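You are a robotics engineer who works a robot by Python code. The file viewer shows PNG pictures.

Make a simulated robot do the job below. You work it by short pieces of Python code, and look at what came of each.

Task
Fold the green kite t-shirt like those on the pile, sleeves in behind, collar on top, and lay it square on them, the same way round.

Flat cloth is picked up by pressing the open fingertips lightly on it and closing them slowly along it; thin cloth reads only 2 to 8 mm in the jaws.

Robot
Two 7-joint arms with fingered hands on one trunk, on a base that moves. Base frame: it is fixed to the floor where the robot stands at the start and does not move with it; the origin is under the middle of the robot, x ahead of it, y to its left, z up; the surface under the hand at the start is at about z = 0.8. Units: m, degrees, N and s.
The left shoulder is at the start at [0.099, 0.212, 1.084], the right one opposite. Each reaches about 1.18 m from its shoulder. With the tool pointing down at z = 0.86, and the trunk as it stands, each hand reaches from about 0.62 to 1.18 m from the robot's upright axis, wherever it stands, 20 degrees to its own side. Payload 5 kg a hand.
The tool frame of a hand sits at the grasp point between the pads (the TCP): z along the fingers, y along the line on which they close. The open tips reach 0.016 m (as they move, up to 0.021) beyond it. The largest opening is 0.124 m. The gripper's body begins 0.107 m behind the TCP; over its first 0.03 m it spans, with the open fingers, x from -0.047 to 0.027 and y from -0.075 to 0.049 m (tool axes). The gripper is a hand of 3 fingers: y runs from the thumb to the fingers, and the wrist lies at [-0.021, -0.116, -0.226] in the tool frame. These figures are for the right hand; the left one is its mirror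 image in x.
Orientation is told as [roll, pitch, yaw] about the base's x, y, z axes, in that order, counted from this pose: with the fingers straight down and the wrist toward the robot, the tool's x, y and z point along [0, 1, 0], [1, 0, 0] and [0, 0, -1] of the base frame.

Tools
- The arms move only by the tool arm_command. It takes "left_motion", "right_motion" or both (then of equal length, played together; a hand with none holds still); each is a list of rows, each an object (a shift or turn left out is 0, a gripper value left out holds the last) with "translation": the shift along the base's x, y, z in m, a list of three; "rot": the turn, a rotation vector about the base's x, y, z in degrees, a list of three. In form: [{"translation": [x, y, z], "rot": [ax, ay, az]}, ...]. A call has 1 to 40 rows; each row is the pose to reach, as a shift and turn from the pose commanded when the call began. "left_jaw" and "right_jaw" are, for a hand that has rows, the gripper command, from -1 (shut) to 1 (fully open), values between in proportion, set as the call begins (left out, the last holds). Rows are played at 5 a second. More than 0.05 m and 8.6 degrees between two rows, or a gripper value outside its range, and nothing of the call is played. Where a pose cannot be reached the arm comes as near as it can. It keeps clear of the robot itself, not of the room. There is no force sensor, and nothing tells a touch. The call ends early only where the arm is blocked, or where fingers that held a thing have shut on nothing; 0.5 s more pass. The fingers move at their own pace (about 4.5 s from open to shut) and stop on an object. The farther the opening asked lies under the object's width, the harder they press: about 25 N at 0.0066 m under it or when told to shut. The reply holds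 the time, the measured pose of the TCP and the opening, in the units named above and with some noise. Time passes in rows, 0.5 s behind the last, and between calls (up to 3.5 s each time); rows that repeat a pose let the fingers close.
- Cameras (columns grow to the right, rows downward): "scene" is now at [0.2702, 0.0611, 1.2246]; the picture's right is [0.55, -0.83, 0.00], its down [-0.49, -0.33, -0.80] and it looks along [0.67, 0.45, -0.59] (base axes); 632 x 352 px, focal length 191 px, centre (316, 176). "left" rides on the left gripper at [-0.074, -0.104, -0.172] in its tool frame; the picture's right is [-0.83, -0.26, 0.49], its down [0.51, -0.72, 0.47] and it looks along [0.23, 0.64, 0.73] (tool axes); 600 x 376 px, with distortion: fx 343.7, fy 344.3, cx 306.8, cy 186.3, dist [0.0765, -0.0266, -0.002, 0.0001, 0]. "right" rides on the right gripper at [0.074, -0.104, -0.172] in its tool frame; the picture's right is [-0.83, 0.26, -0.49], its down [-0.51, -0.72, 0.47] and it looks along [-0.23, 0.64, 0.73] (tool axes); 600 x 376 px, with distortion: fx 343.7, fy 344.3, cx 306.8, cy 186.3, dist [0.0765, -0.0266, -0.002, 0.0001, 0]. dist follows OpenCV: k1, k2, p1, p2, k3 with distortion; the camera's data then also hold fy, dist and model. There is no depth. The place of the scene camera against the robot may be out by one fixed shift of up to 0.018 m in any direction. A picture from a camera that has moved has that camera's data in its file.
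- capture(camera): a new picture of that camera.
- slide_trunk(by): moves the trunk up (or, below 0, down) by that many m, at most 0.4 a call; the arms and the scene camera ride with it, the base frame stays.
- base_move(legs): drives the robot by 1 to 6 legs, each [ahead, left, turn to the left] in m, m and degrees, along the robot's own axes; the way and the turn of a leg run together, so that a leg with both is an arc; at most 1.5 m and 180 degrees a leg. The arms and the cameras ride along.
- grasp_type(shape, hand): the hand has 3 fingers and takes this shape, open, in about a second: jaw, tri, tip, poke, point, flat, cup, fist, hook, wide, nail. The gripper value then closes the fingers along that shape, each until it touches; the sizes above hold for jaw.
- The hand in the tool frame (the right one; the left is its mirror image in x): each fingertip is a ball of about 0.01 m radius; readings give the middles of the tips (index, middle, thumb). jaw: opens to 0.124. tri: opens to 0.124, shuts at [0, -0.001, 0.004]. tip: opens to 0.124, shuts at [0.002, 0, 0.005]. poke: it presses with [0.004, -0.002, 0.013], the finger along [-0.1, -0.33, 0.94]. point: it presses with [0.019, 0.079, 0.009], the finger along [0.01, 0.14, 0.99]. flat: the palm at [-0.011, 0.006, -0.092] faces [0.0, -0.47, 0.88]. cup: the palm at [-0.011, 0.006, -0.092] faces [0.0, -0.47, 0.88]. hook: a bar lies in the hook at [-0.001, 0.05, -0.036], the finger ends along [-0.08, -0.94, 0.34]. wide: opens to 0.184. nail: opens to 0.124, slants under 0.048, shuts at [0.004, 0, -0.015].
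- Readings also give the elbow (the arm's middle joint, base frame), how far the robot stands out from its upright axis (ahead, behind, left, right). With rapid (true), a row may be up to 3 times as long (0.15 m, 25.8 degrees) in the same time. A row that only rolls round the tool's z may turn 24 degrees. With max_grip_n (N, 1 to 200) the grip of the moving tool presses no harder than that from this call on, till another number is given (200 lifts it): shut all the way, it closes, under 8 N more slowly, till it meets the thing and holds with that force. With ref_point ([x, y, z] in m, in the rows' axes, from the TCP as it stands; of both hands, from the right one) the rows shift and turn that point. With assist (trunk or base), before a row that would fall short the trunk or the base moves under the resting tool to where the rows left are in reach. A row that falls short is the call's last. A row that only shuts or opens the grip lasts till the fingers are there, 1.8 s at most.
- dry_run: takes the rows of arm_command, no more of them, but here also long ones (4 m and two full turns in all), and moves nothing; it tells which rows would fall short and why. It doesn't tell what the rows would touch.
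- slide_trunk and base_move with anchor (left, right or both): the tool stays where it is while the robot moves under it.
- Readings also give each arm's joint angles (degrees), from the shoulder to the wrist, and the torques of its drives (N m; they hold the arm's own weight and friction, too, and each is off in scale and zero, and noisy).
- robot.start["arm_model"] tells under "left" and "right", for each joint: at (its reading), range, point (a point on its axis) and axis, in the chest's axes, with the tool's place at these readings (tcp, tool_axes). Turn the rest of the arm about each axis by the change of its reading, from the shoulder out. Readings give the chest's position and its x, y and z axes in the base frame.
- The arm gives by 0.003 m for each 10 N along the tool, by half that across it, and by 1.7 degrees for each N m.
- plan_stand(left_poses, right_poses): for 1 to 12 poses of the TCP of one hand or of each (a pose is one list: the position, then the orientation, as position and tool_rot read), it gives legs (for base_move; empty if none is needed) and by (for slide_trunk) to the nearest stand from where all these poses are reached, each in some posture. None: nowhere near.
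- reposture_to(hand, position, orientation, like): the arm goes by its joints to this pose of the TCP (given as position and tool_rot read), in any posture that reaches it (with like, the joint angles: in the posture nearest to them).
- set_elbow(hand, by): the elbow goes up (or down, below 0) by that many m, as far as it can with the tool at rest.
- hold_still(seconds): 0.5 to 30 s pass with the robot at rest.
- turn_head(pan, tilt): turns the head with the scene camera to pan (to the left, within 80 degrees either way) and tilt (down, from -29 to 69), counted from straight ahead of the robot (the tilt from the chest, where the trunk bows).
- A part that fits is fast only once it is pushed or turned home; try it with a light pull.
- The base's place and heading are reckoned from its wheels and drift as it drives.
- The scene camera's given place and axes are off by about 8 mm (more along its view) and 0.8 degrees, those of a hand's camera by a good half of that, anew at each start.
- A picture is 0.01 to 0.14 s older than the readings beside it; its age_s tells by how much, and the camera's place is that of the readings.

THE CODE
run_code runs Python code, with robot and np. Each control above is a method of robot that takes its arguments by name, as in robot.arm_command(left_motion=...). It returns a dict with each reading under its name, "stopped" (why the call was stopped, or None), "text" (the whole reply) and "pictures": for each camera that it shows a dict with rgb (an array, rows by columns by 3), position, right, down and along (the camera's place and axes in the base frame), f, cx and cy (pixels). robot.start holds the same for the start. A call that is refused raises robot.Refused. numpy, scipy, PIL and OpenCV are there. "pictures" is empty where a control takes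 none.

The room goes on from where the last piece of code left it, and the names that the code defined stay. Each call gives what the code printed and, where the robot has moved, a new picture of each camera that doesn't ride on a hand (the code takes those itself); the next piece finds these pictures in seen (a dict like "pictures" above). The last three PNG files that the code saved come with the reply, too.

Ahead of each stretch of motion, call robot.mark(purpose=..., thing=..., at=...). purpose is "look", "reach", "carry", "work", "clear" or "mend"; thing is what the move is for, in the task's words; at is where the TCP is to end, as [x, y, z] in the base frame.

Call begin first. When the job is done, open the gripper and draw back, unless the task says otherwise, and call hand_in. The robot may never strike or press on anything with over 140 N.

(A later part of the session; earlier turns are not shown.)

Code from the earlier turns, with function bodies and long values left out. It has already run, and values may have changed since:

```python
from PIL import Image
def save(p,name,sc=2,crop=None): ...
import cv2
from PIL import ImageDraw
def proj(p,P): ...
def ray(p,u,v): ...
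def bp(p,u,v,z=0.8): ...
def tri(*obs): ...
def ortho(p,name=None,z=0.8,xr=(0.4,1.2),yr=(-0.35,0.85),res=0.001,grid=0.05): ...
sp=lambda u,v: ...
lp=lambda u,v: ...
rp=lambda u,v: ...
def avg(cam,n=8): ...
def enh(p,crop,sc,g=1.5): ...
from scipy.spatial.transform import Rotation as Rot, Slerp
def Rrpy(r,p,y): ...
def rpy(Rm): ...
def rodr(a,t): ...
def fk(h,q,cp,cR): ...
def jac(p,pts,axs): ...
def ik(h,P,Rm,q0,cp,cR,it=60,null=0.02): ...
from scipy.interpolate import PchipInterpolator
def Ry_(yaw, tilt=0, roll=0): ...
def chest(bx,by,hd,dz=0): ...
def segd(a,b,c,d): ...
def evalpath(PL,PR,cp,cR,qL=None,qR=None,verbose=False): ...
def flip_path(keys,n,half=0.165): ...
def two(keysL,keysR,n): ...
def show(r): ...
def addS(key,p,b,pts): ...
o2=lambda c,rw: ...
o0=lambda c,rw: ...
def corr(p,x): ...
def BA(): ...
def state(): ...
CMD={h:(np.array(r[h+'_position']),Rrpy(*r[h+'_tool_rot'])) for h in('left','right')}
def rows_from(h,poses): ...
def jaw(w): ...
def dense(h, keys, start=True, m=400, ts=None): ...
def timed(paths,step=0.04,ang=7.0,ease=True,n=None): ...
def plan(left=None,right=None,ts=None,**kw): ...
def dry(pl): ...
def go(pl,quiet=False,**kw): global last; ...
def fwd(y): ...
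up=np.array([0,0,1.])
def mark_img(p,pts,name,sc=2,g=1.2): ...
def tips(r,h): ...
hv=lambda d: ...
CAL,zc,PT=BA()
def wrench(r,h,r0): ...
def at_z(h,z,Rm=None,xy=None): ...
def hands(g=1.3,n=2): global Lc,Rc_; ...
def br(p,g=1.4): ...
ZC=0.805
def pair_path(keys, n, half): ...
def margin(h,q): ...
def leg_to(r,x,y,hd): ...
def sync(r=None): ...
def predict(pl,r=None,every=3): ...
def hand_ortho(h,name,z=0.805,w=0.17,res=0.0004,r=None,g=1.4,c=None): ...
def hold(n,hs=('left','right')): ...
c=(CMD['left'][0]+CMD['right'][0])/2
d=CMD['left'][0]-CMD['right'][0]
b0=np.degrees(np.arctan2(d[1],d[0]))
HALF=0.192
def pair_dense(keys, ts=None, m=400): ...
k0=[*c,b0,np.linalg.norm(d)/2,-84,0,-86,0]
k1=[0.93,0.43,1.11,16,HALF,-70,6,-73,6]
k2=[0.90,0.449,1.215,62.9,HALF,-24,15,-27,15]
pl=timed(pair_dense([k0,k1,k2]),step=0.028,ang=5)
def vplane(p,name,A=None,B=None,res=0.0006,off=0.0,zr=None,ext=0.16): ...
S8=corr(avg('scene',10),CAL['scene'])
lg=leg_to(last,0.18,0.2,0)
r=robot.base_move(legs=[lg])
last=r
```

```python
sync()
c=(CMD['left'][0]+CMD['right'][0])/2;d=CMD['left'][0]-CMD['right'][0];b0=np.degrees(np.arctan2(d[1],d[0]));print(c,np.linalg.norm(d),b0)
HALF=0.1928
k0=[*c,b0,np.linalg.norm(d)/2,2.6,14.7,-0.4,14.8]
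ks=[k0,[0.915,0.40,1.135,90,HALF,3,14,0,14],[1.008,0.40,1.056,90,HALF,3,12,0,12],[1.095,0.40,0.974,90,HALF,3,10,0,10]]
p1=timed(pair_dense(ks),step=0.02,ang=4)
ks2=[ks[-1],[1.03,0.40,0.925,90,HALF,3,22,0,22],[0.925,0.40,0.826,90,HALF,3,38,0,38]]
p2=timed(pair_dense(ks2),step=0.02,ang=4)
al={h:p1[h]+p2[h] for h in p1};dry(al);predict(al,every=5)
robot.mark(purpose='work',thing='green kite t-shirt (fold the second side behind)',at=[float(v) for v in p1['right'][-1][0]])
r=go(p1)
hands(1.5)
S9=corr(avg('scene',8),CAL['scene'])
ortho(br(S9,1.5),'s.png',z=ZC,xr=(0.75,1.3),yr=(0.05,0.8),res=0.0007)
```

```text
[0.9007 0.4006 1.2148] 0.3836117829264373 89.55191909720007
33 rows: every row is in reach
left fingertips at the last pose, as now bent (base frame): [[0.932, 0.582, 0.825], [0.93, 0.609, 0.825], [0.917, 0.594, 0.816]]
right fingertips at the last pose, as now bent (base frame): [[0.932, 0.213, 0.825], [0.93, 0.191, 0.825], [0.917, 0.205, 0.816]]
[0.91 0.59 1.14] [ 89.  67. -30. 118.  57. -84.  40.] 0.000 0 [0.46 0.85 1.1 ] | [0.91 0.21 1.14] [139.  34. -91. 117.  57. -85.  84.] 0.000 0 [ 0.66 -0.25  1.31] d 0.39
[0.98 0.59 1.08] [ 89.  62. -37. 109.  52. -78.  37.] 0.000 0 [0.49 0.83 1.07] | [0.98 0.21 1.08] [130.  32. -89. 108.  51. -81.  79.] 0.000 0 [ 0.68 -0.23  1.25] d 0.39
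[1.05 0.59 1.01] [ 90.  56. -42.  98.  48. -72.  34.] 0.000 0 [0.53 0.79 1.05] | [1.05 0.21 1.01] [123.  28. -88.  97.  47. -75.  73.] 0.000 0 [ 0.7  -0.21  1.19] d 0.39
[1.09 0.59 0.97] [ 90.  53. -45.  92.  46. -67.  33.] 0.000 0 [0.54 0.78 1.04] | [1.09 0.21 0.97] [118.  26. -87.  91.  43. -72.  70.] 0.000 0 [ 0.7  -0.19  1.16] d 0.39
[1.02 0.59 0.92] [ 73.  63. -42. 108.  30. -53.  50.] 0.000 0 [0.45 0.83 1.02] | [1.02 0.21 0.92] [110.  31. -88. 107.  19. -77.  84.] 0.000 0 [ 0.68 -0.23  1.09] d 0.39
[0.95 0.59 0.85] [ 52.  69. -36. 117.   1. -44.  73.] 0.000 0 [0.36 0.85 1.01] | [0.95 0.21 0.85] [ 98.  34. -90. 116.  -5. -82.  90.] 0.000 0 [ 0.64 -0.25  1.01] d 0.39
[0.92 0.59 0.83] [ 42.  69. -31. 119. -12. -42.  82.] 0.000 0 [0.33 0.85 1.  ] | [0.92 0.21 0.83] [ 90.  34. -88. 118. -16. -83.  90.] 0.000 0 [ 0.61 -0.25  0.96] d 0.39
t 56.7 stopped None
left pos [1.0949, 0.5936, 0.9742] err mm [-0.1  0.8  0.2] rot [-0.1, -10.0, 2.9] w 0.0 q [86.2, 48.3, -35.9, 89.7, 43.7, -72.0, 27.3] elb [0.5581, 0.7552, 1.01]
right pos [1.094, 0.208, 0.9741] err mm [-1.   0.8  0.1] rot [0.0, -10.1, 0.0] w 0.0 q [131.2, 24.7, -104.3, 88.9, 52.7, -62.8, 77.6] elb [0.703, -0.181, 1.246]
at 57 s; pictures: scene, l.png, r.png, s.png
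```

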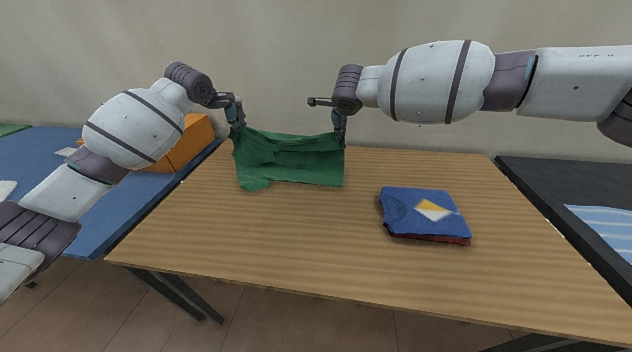

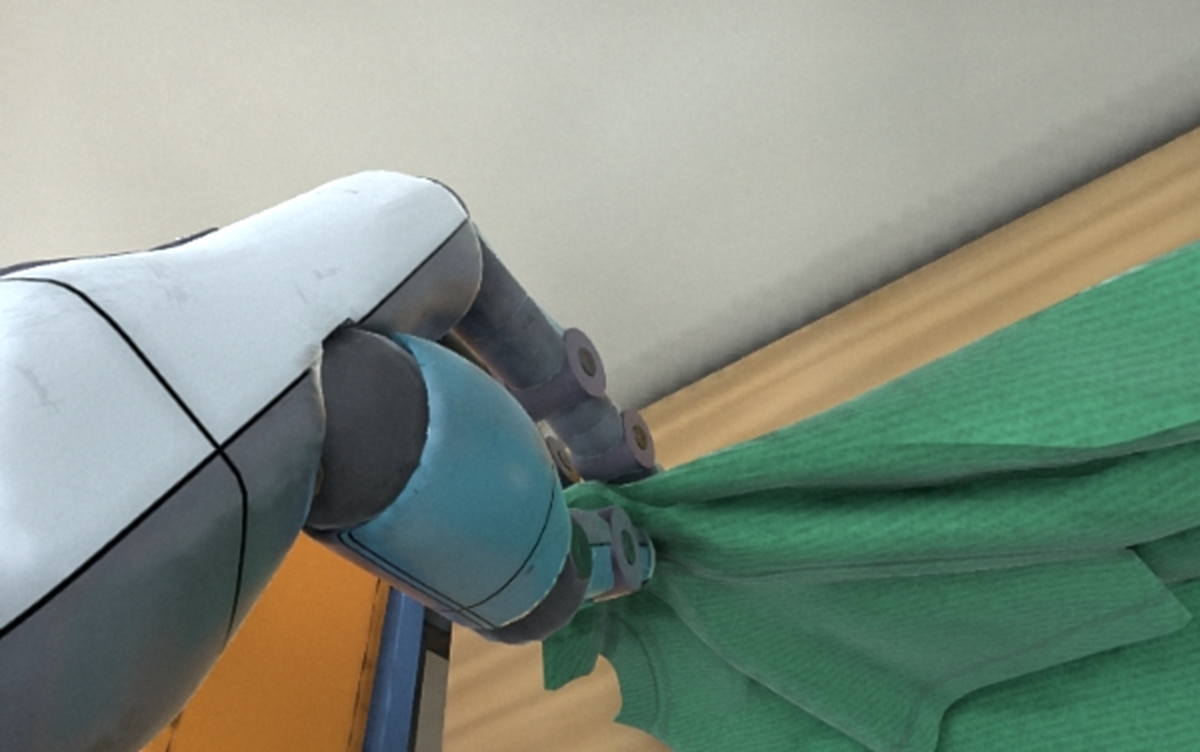

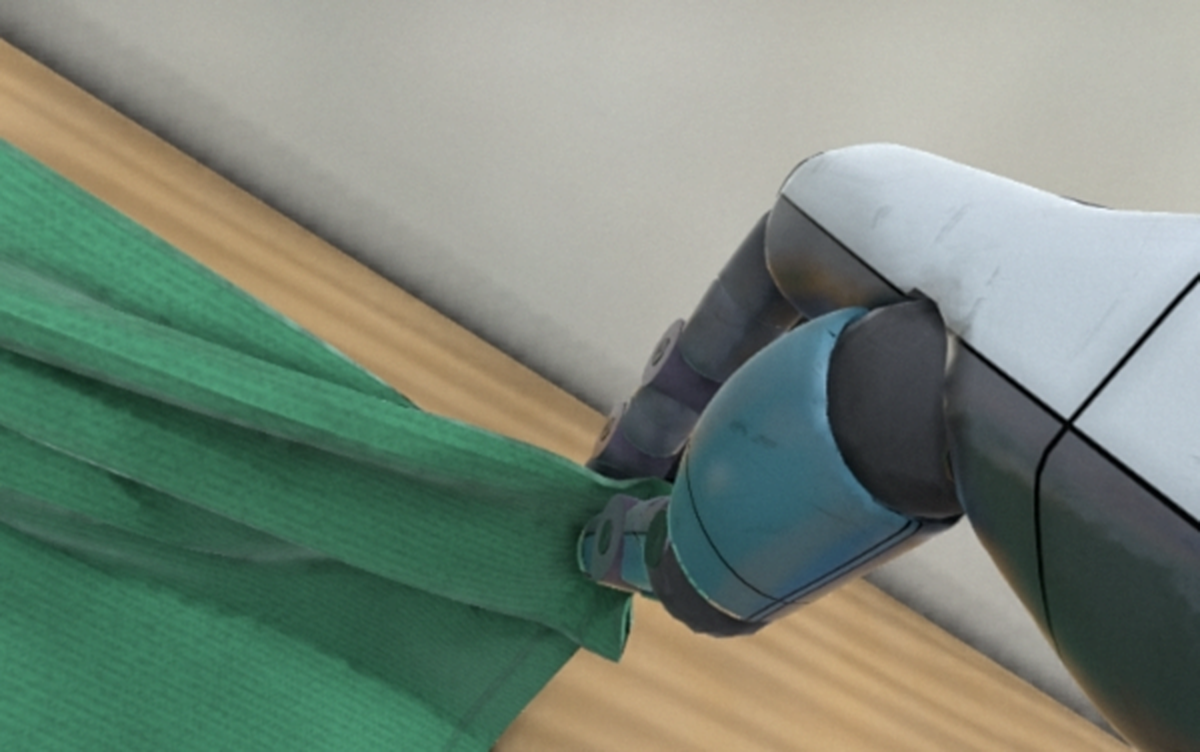

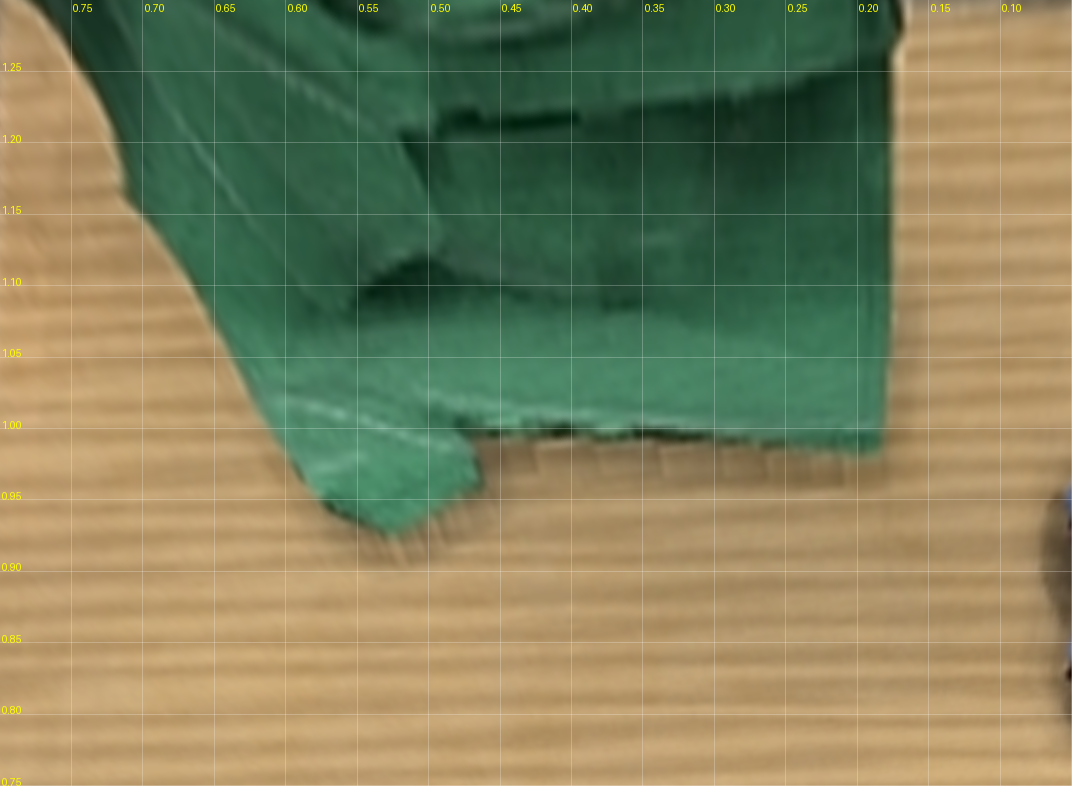

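```python
ks2=[ks[-1],[1.045,0.40,0.945,90,HALF,3,20,0,20],[0.985,0.40,0.892,90,HALF,3,33,0,33],[0.945,0.40,0.858,90,HALF,3,37,0,37]]
p2=timed(pair_dense(ks2),step=0.016,ang=4)
robot.mark(purpose='work',thing='green kite t-shirt (fold both sides behind)',at=[0.908,0.207,0.827])
r=go(p2)
hands(1.5)
S10=corr(avg('scene',8),CAL['scene'])
ortho(br(S10,1.5),'s.png',z=ZC,xr=(0.75,1.3),yr=(0.05,0.8),res=0.0007)
```

```text
t 60.1 stopped None
left pos [0.9443, 0.5937, 0.8577] err mm [-0.7  0.9 -0.3] rot [0.2, -36.9, 3.1] w 0.0 q [39.2, 61.3, -19.2, 118.8, 0.6, -43.3, 63.4] elb [0.335, 0.8279, 0.9459]
right pos [0.9447, 0.208, 0.8577] err mm [-0.3  0.8 -0.3] rot [0.2, -37.0, 0.1] w 0.0 q [118.4, 29.7, -114.9, 117.7, -0.2, -84.8, 111.4] elb [0.689, -0.221, 1.1419]
at 60 s; pictures: scene, l.png, r.png, s.png
```

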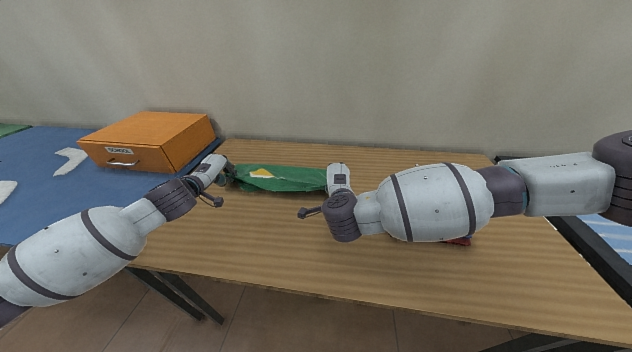

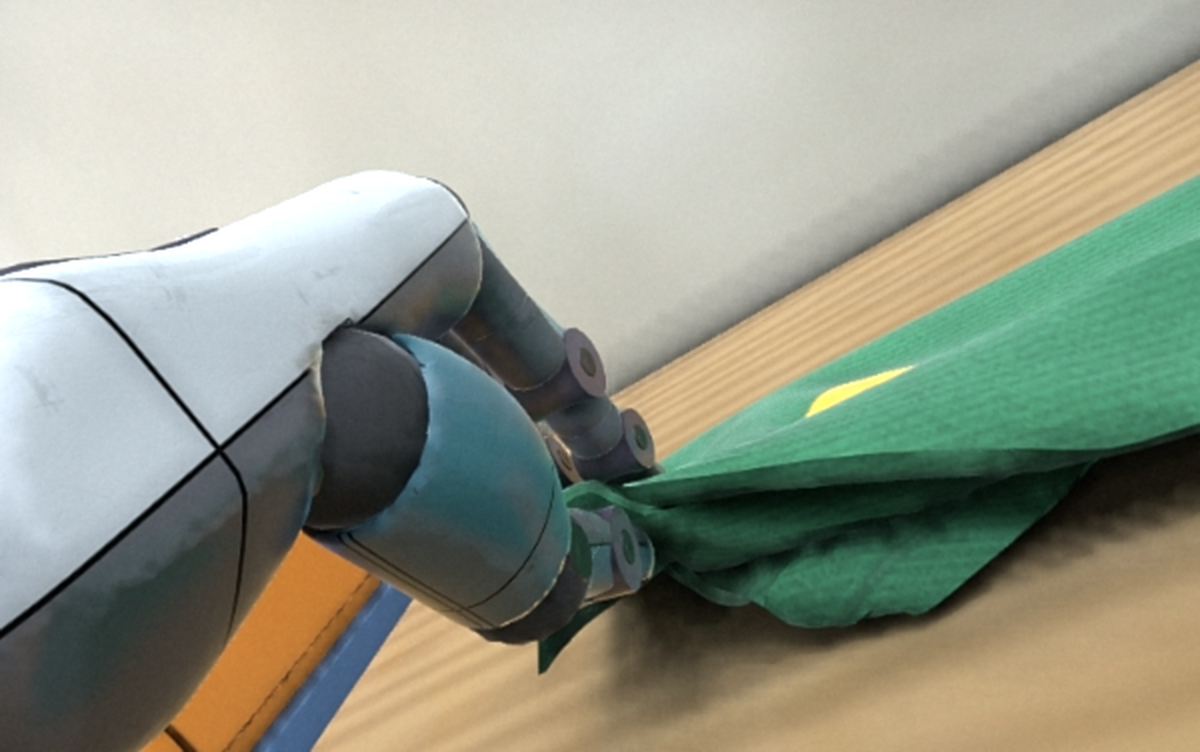

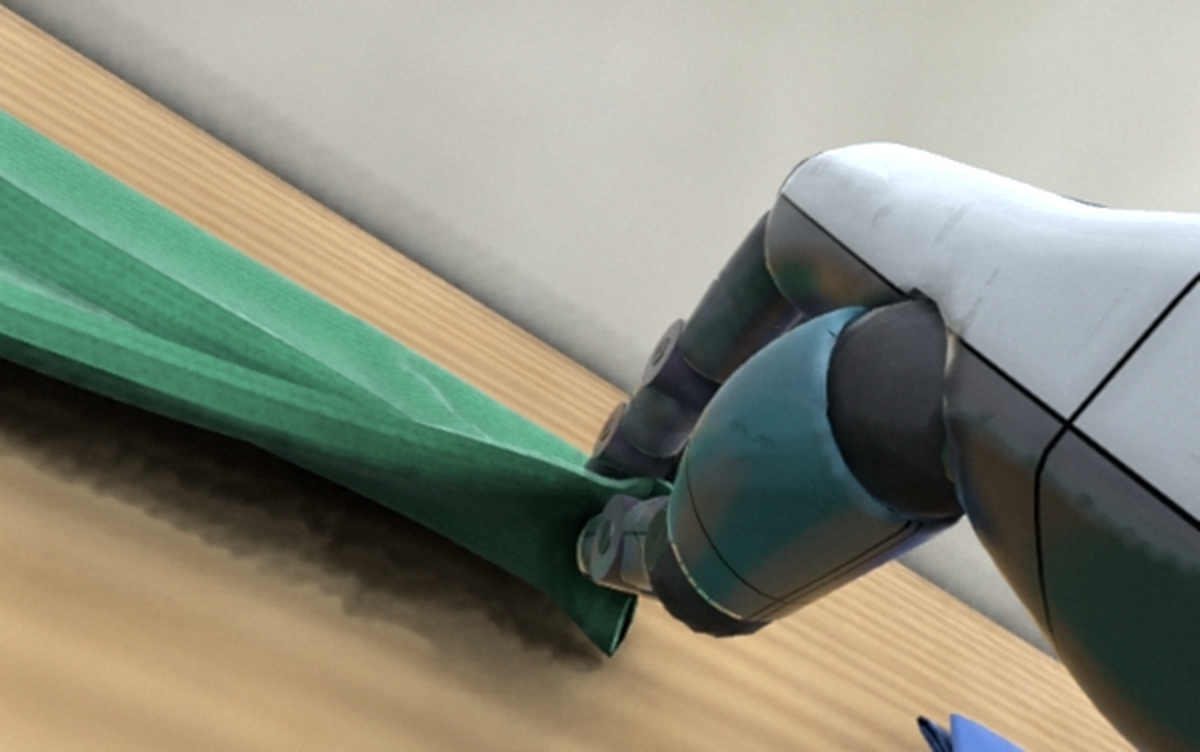

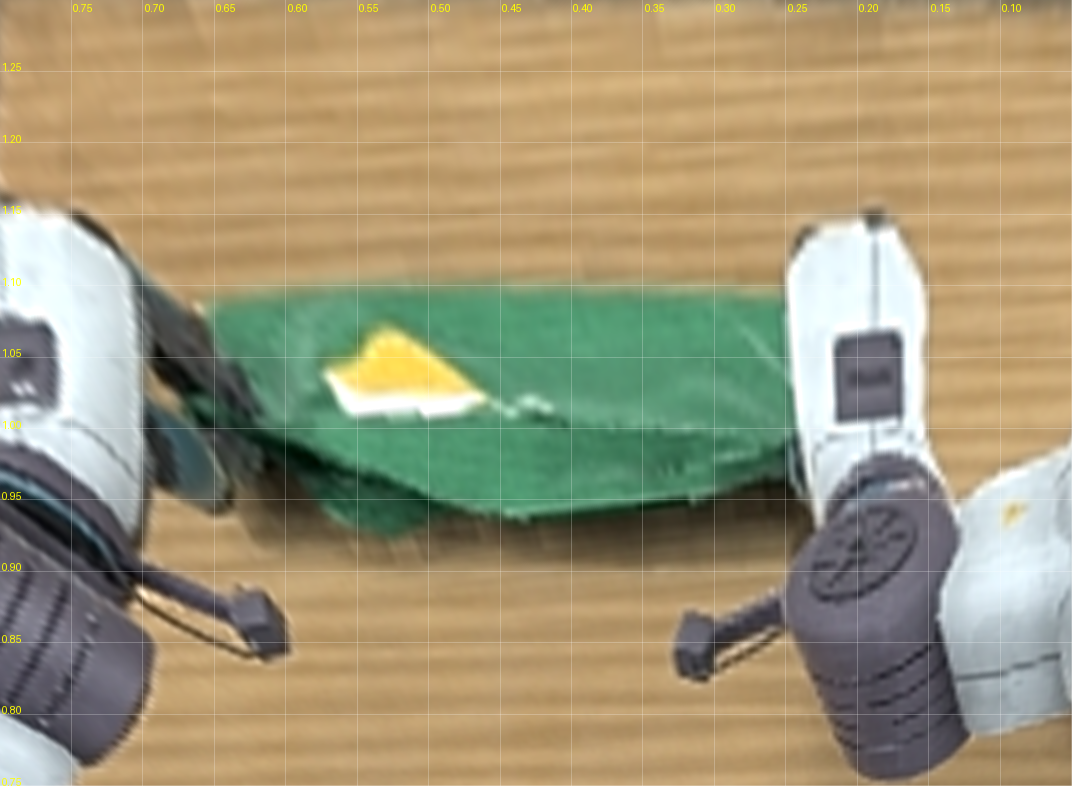

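```python
ks3=[ks2[-1],[0.922,0.40,0.840,90,HALF,3,39,0,39],[0.905,0.40,0.828,90,HALF,3,40,0,40]]
p3=timed(pair_dense(ks3),step=0.014,ang=4)
r=go(p3)
hands(1.5)
S11=corr(avg('scene',8),CAL['scene'])
ortho(br(S11,1.5),'s.png',z=0.815,xr=(0.75,1.3),yr=(0.05,0.8),res=0.0007)
```

```text
t 61.8 stopped None
left pos [0.905, 0.5934, 0.8283] err mm [0.  0.6 0.3] rot [0.1, -40.1, 3.1] w 0.0 q [27.2, 59.0, -12.4, 121.5, -10.5, -39.6, 68.9] elb [0.285, 0.8211, 0.924]
right pos [0.9047, 0.208, 0.8283] err mm [-0.3  0.8  0.3] rot [-0.1, -39.9, 0.2] w 0.0 q [114.8, 28.9, -118.0, 120.6, -7.4, -91.2, 114.1] elb [0.6881, -0.2162, 1.113]
at 62 s; pictures: scene, l.png, r.png, s.png
```

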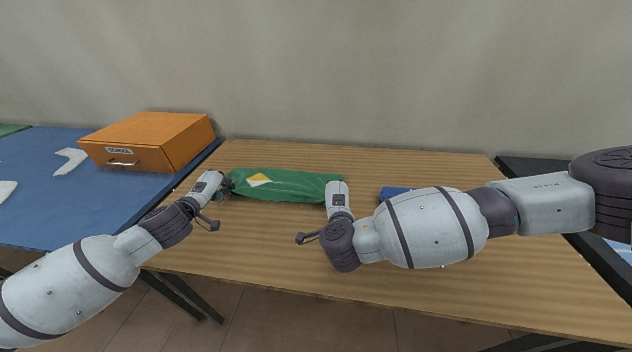

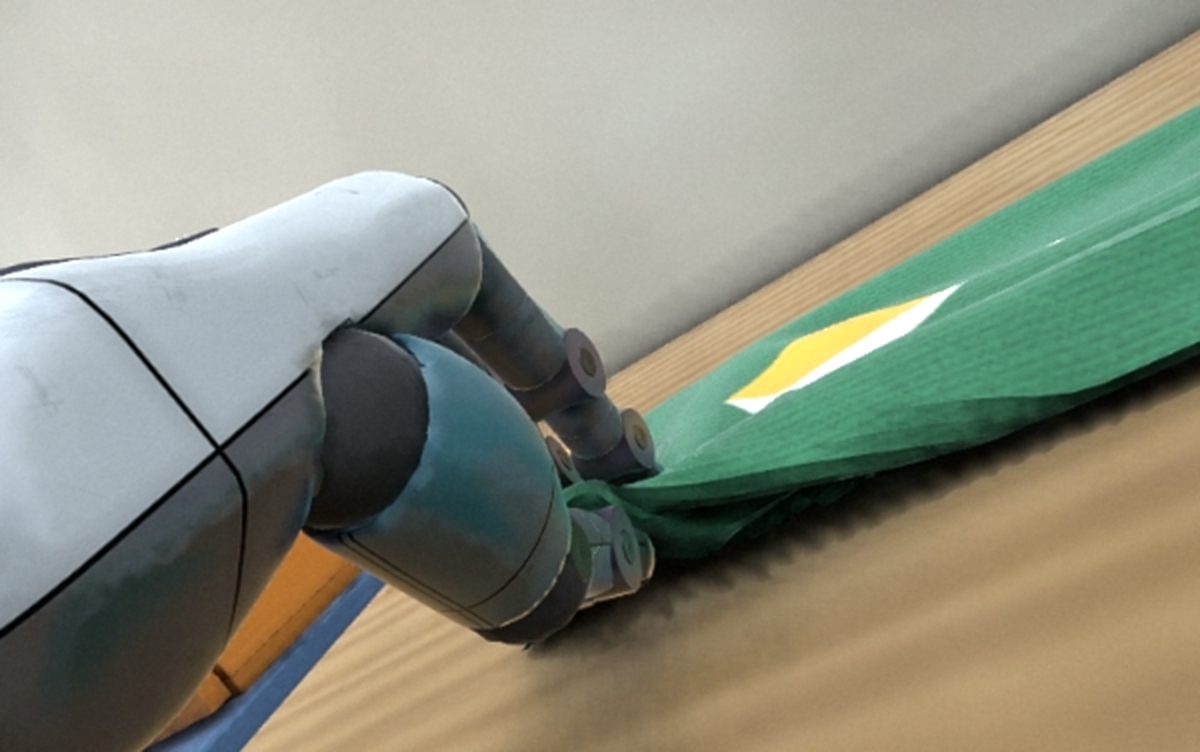

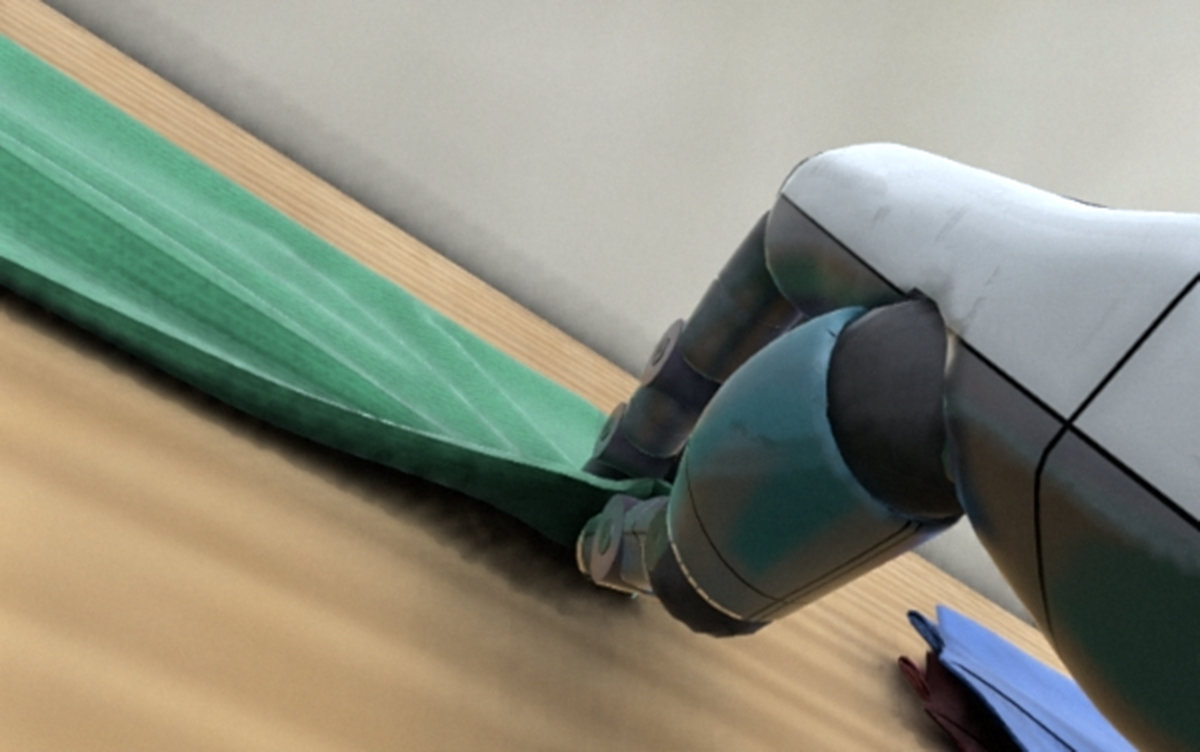

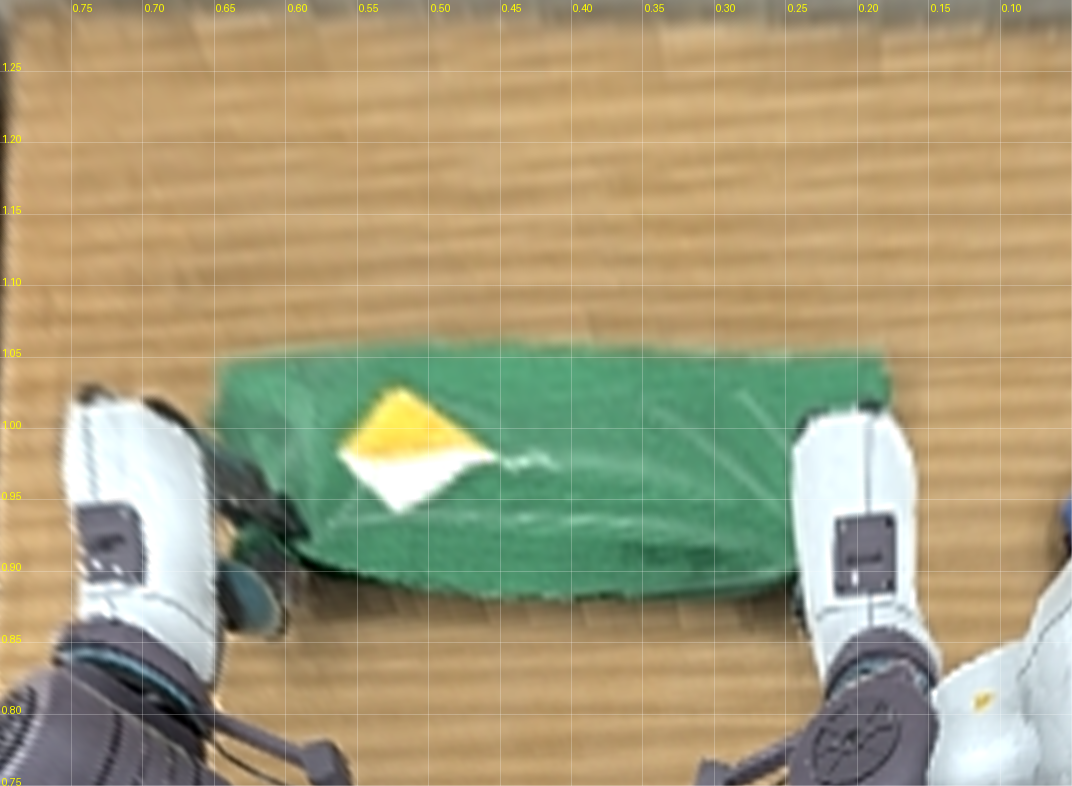

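```python
ks4=[ks3[-1],[0.945,0.40,0.872,90,HALF,3,35,0,35],[1.005,0.40,0.945,90,HALF,3,24,0,24],[1.038,0.40,0.998,90,HALF,3,16,0,16]]
p4=timed(pair_dense(ks4),step=0.022,ang=4)
robot.mark(purpose='mend',thing='green kite t-shirt (widen the fold)',at=[0.86,0.207,0.828])
r=go(p4)
S12=corr(avg('scene',8),CAL['scene'])
ortho(br(S12,1.5),'s.png',z=ZC,xr=(0.75,1.3),yr=(0.05,0.8),res=0.0007)
vplane(br(S12,1.7),'a.png',zr=(0.06,-0.26))
```

```text
t 64.8 stopped None
left pos [1.0379, 0.5934, 0.9987] err mm [-0.1  0.6  0.7] rot [-0.1, -16.0, 2.9] w 0.0 q [79.4, 55.4, -32.0, 103.1, 41.9, -70.0, 34.0] elb [0.503, 0.795, 1.01]
right pos [1.038, 0.2077, 0.9984] err mm [0.  0.5 0.4] rot [-0.2, -15.9, 0.1] w 0.0 q [132.7, 28.8, -104.0, 102.1, 44.1, -68.6, 86.5] elb [0.688, -0.2131, 1.2568]
at 65 s; pictures: scene, s.png, a.png
```

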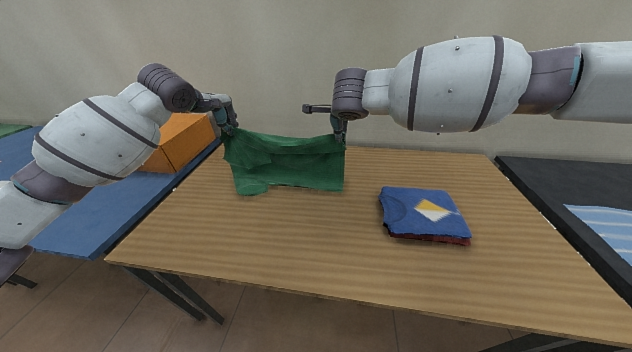

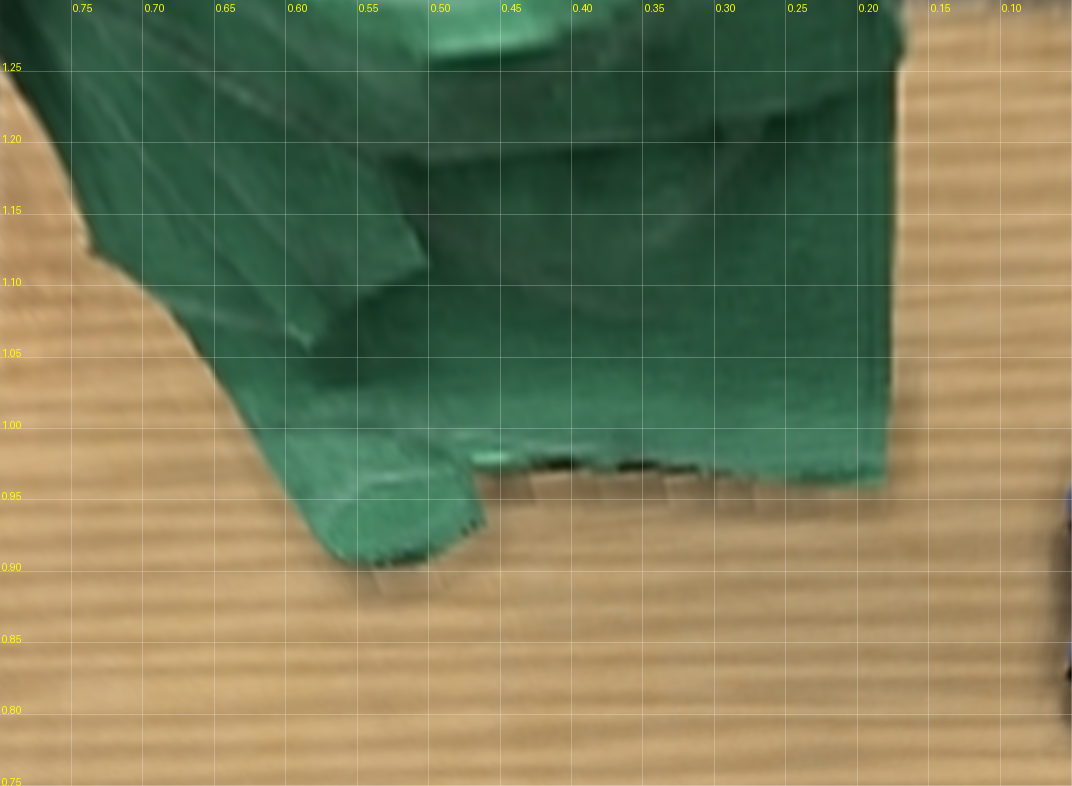

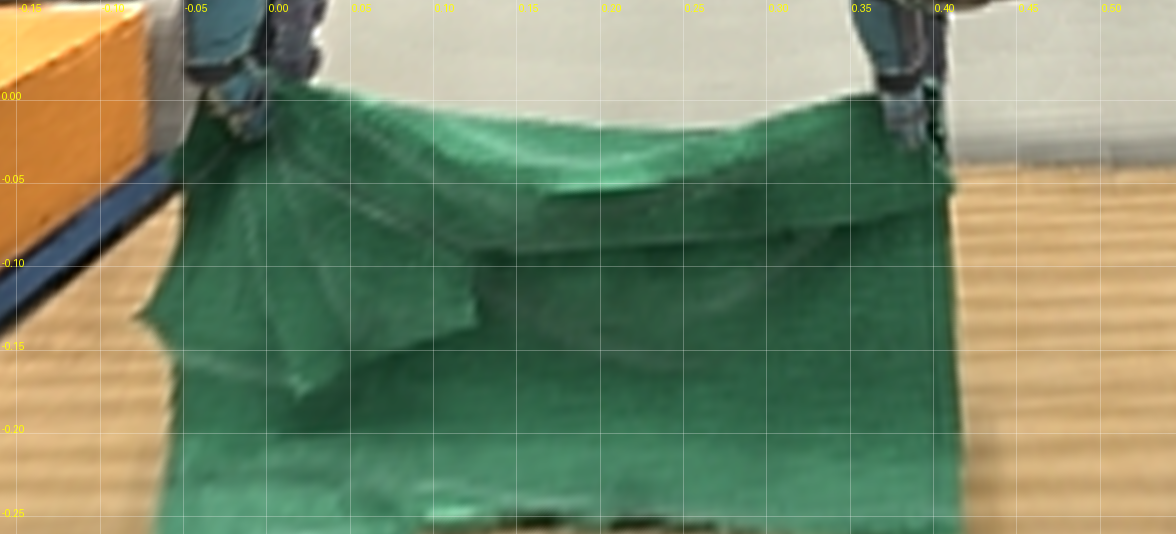

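```python
ks5=[ks4[-1],[0.992,0.40,0.965,90,HALF,3,24,0,24],[0.938,0.40,0.903,90,HALF,3,34,0,34],[0.898,0.40,0.859,90,HALF,3,38,0,38],[0.860,0.40,0.829,90,HALF,3,40,0,40]]
p5=timed(pair_dense(ks5),step=0.016,ang=4)
dry(p5);predict(p5,every=6)
robot.mark(purpose='work',thing='green kite t-shirt (fold both sides behind)',at=[0.86,0.207,0.829])
r=go(p5)
hands(1.5)
S13=corr(avg('scene',8),CAL['scene'])
ortho(br(S13,1.5),'s.png',z=0.815,xr=(0.75,1.3),yr=(0.05,0.8),res=0.0007)
```

```text
18 rows: every row is in reach
left fingertips at the last pose, as now bent (base frame): [[0.867, 0.582, 0.828], [0.865, 0.609, 0.828], [0.852, 0.595, 0.819]]
right fingertips at the last pose, as now bent (base frame): [[0.867, 0.213, 0.828], [0.865, 0.191, 0.829], [0.852, 0.205, 0.819]]
[0.98 0.59 0.95] [ 61.  64. -27. 116.  28. -56.  49.] 0.000 0 [0.41 0.84 1.  ] | [0.98 0.21 0.95] [ 121.   33. -100.  115.   21.  -79.   95.] 0.000 0 [ 0.68 -0.24  1.17] d 0.39
[0.92 0.59 0.88] [ 37.  67. -18. 123.   2. -45.  68.] 0.000 0 [0.32 0.85 0.98] | [0.92 0.21 0.88] [ 107.   34. -100.  122.   -3.  -88.   98.] 0.000 0 [ 0.66 -0.25  1.07] d 0.39
[0.86 0.59 0.83] [ 18.  64.  -9. 127. -16. -41.  77.] 0.000 0 [0.25 0.84 0.96] | [0.86 0.21 0.83] [ 93.  35. -97. 126. -19. -92.  95.] 0.000 0 [ 0.62 -0.25  0.98] d 0.39
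t 69.7 stopped None
left pos [0.8597, 0.5936, 0.8293] err mm [-0.3  0.8  0.3] rot [0.3, -39.9, 2.8] w 0.0 q [18.3, 64.0, -8.8, 126.8, -15.7, -41.1, 77.1] elb [0.255, 0.8421, 0.9623]
right pos [0.8596, 0.2076, 0.8289] err mm [-0.4  0.4 -0.1] rot [-0.2, -39.9, 0.1] w 0.0 q [114.8, 28.2, -120.1, 125.8, -8.1, -97.3, 115.1] elb [0.6899, -0.212, 1.112]
at 70 s; pictures: scene, l.png, r.png, s.png
```

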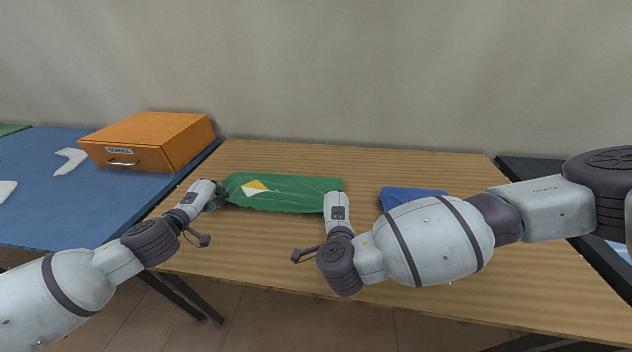

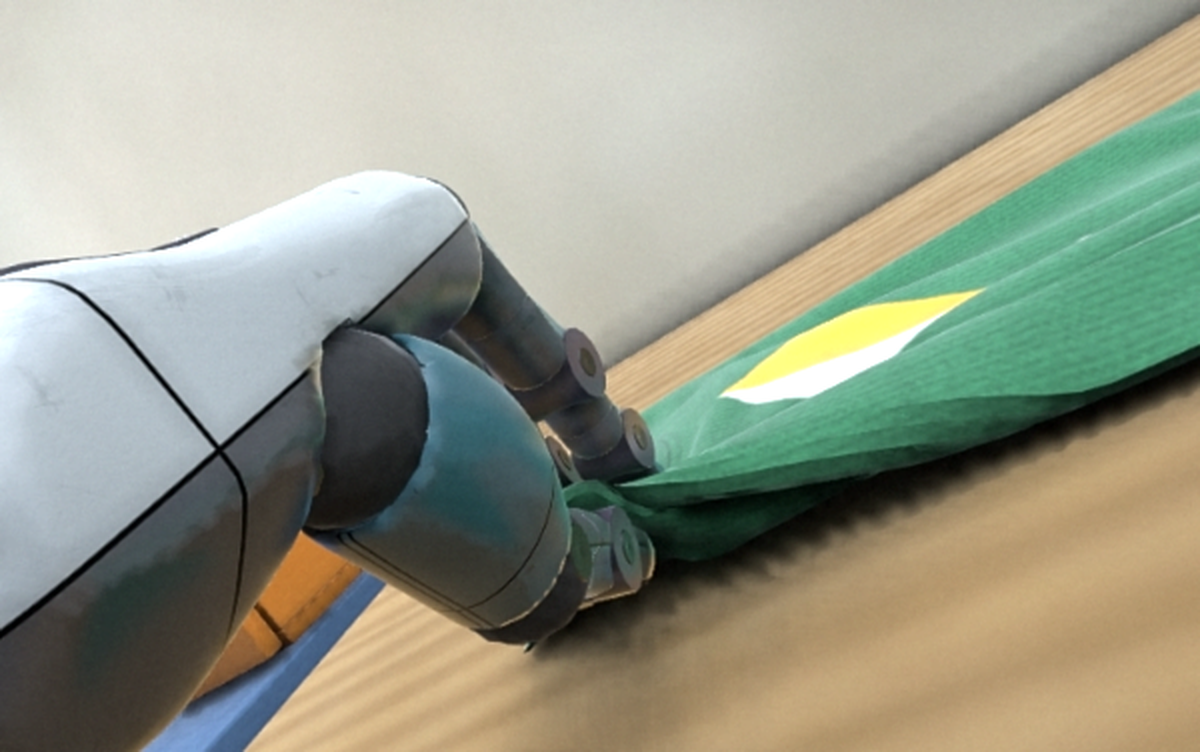

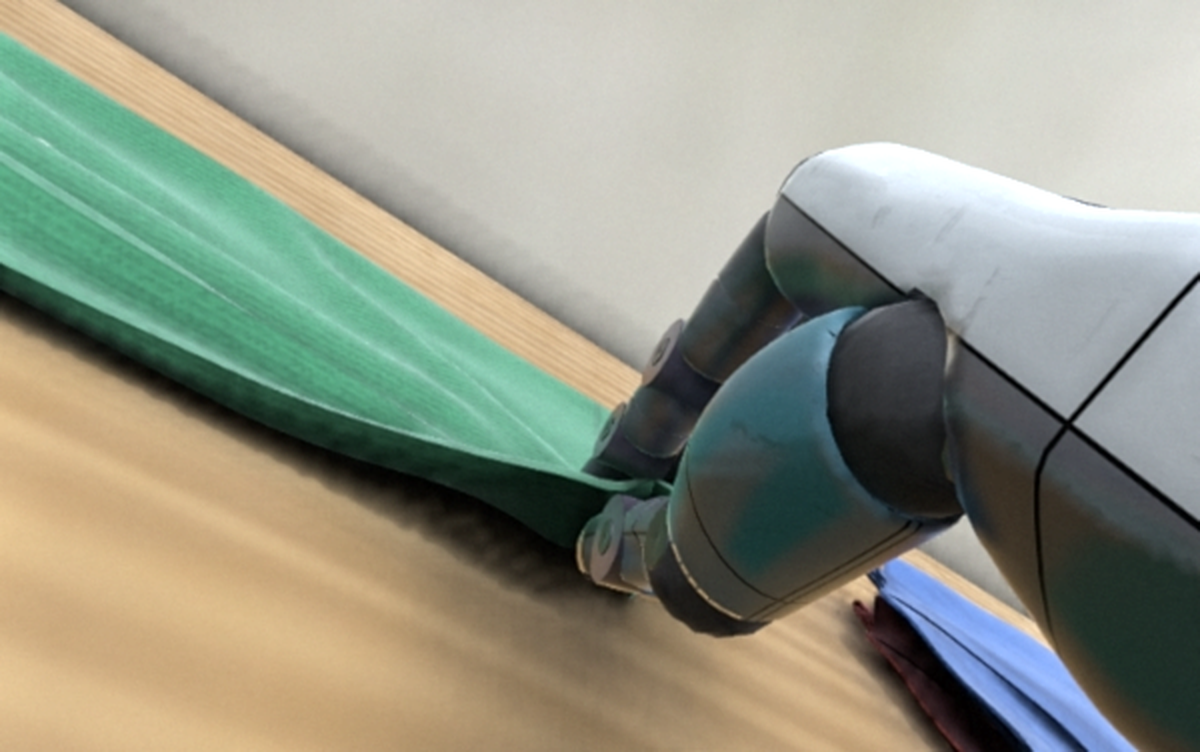

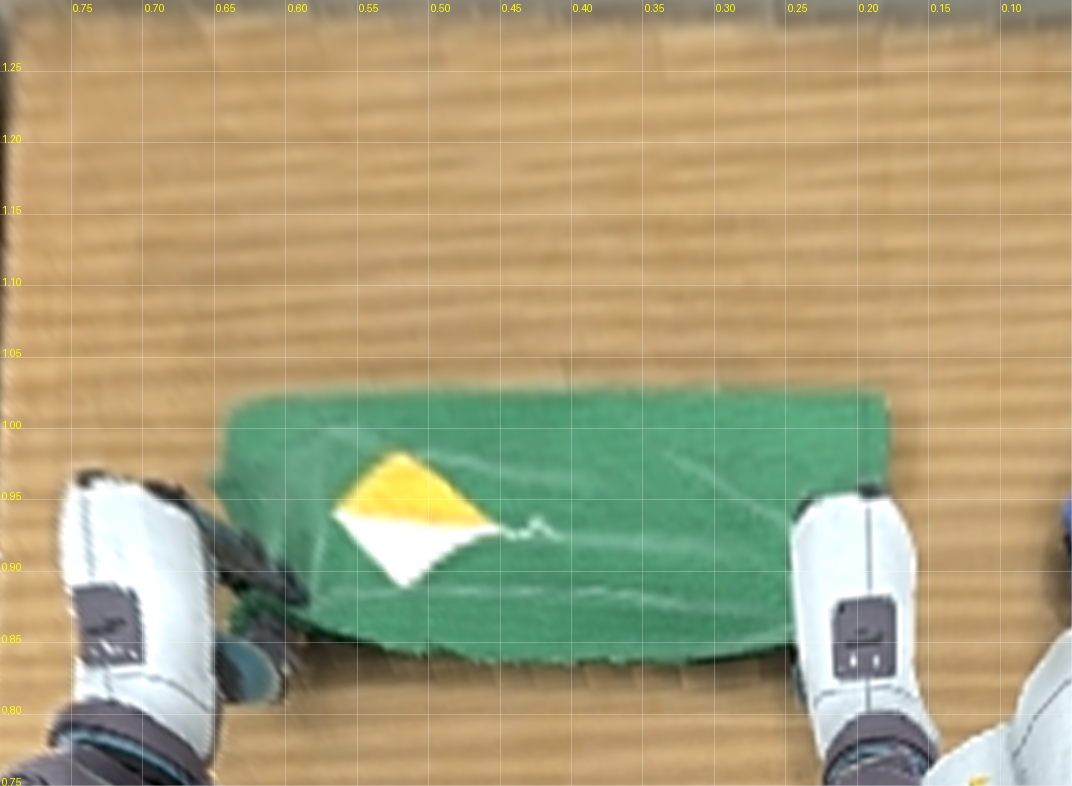

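```python
robot.mark(purpose='clear',thing='green kite t-shirt',at=[0.80,0.207,0.845])
def rel(h,d,Rm=None): return (CMD[h][0]+np.array(d,float),CMD[h][1] if Rm is None else Rm)
pl={h:[rel(h,np.array([-0.004,0,0.005])*min(1,(i+1)/4)) for i in range(5)]+[rel(h,[-0.004-0.008*i-0.001*i*i,0,0.005+0.0012*i]) for i in range(1,6)] for h in('left','right')}
r=go(pl,left_jaw=jaw(0.034),right_jaw=jaw(0.034))
hands(1.5)
```

```text
t 72.5 stopped None
left pos [0.791, 0.5937, 0.8398] err mm [ 0.   0.9 -0.2] rot [0.3, -39.9, 2.8] w 0.0349 q [-0.8, 65.0, 5.6, 134.8, -20.0, -41.7, 81.0] elb [0.1929, 0.8501, 0.991]
right pos [0.7914, 0.2078, 0.8399] err mm [ 0.4  0.6 -0.1] rot [-0.3, -39.9, 0.2] w 0.0352 q [113.6, 27.1, -121.3, 133.8, -9.7, -106.9, 114.7] elb [0.692, -0.203, 1.1]
at 73 s; pictures: scene, l.png, r.png
```

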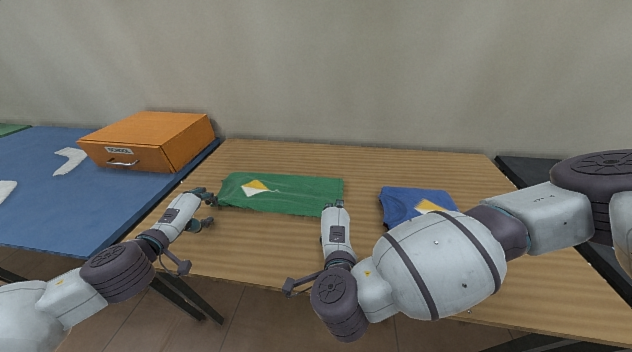

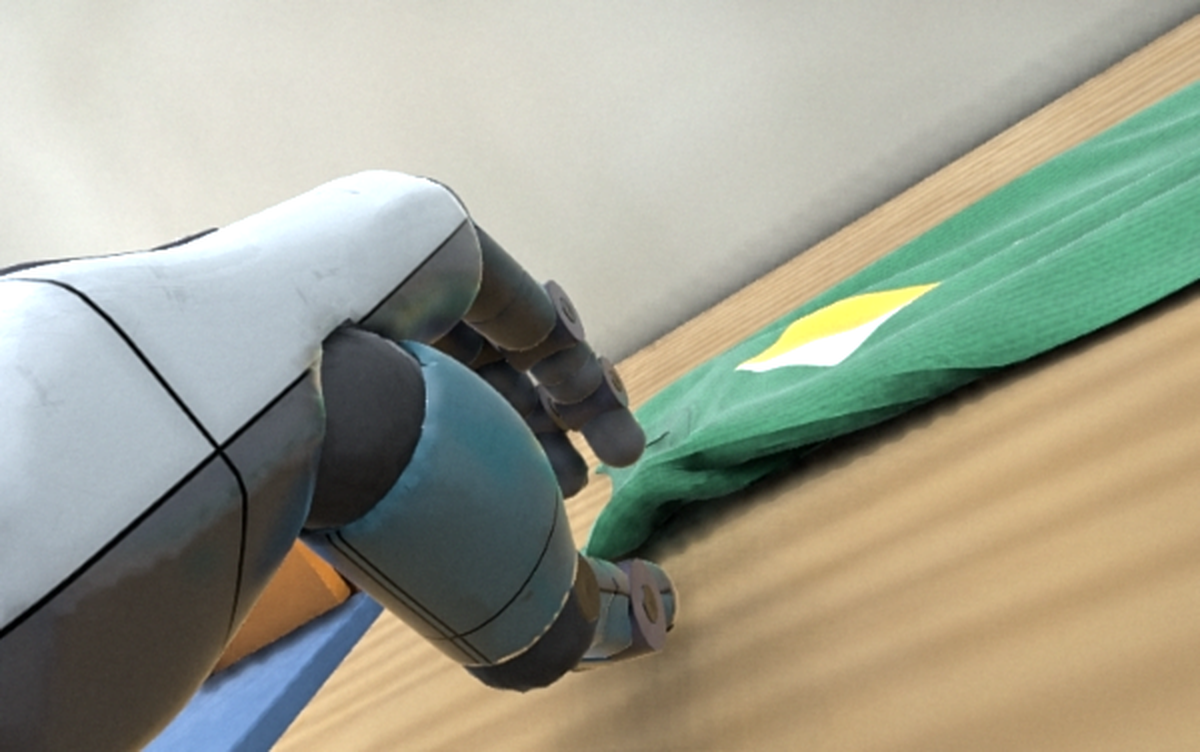

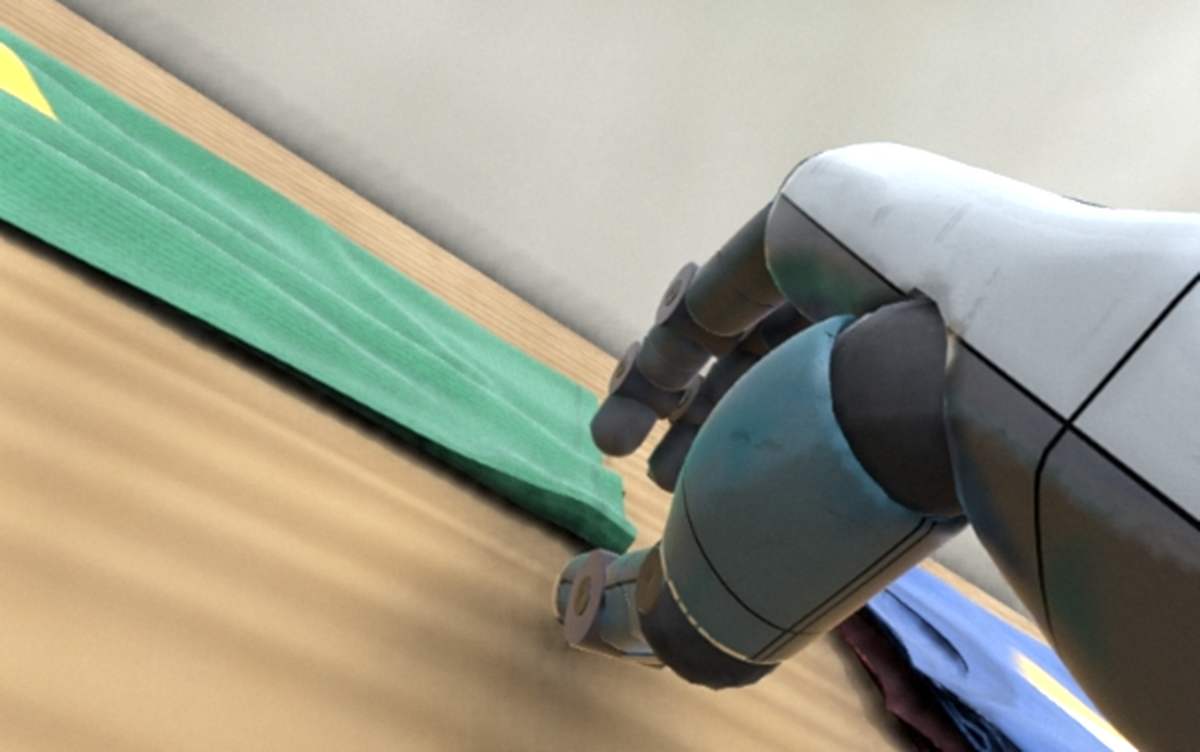

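```python
S14=corr(avg('scene',12),CAL['scene'])
ortho(br(S14,1.5),'s.png',z=0.815,xr=(0.72,1.12),yr=(-0.25,0.75),res=0.0007)
```

```text
at 73 s; pictures: s.png
```

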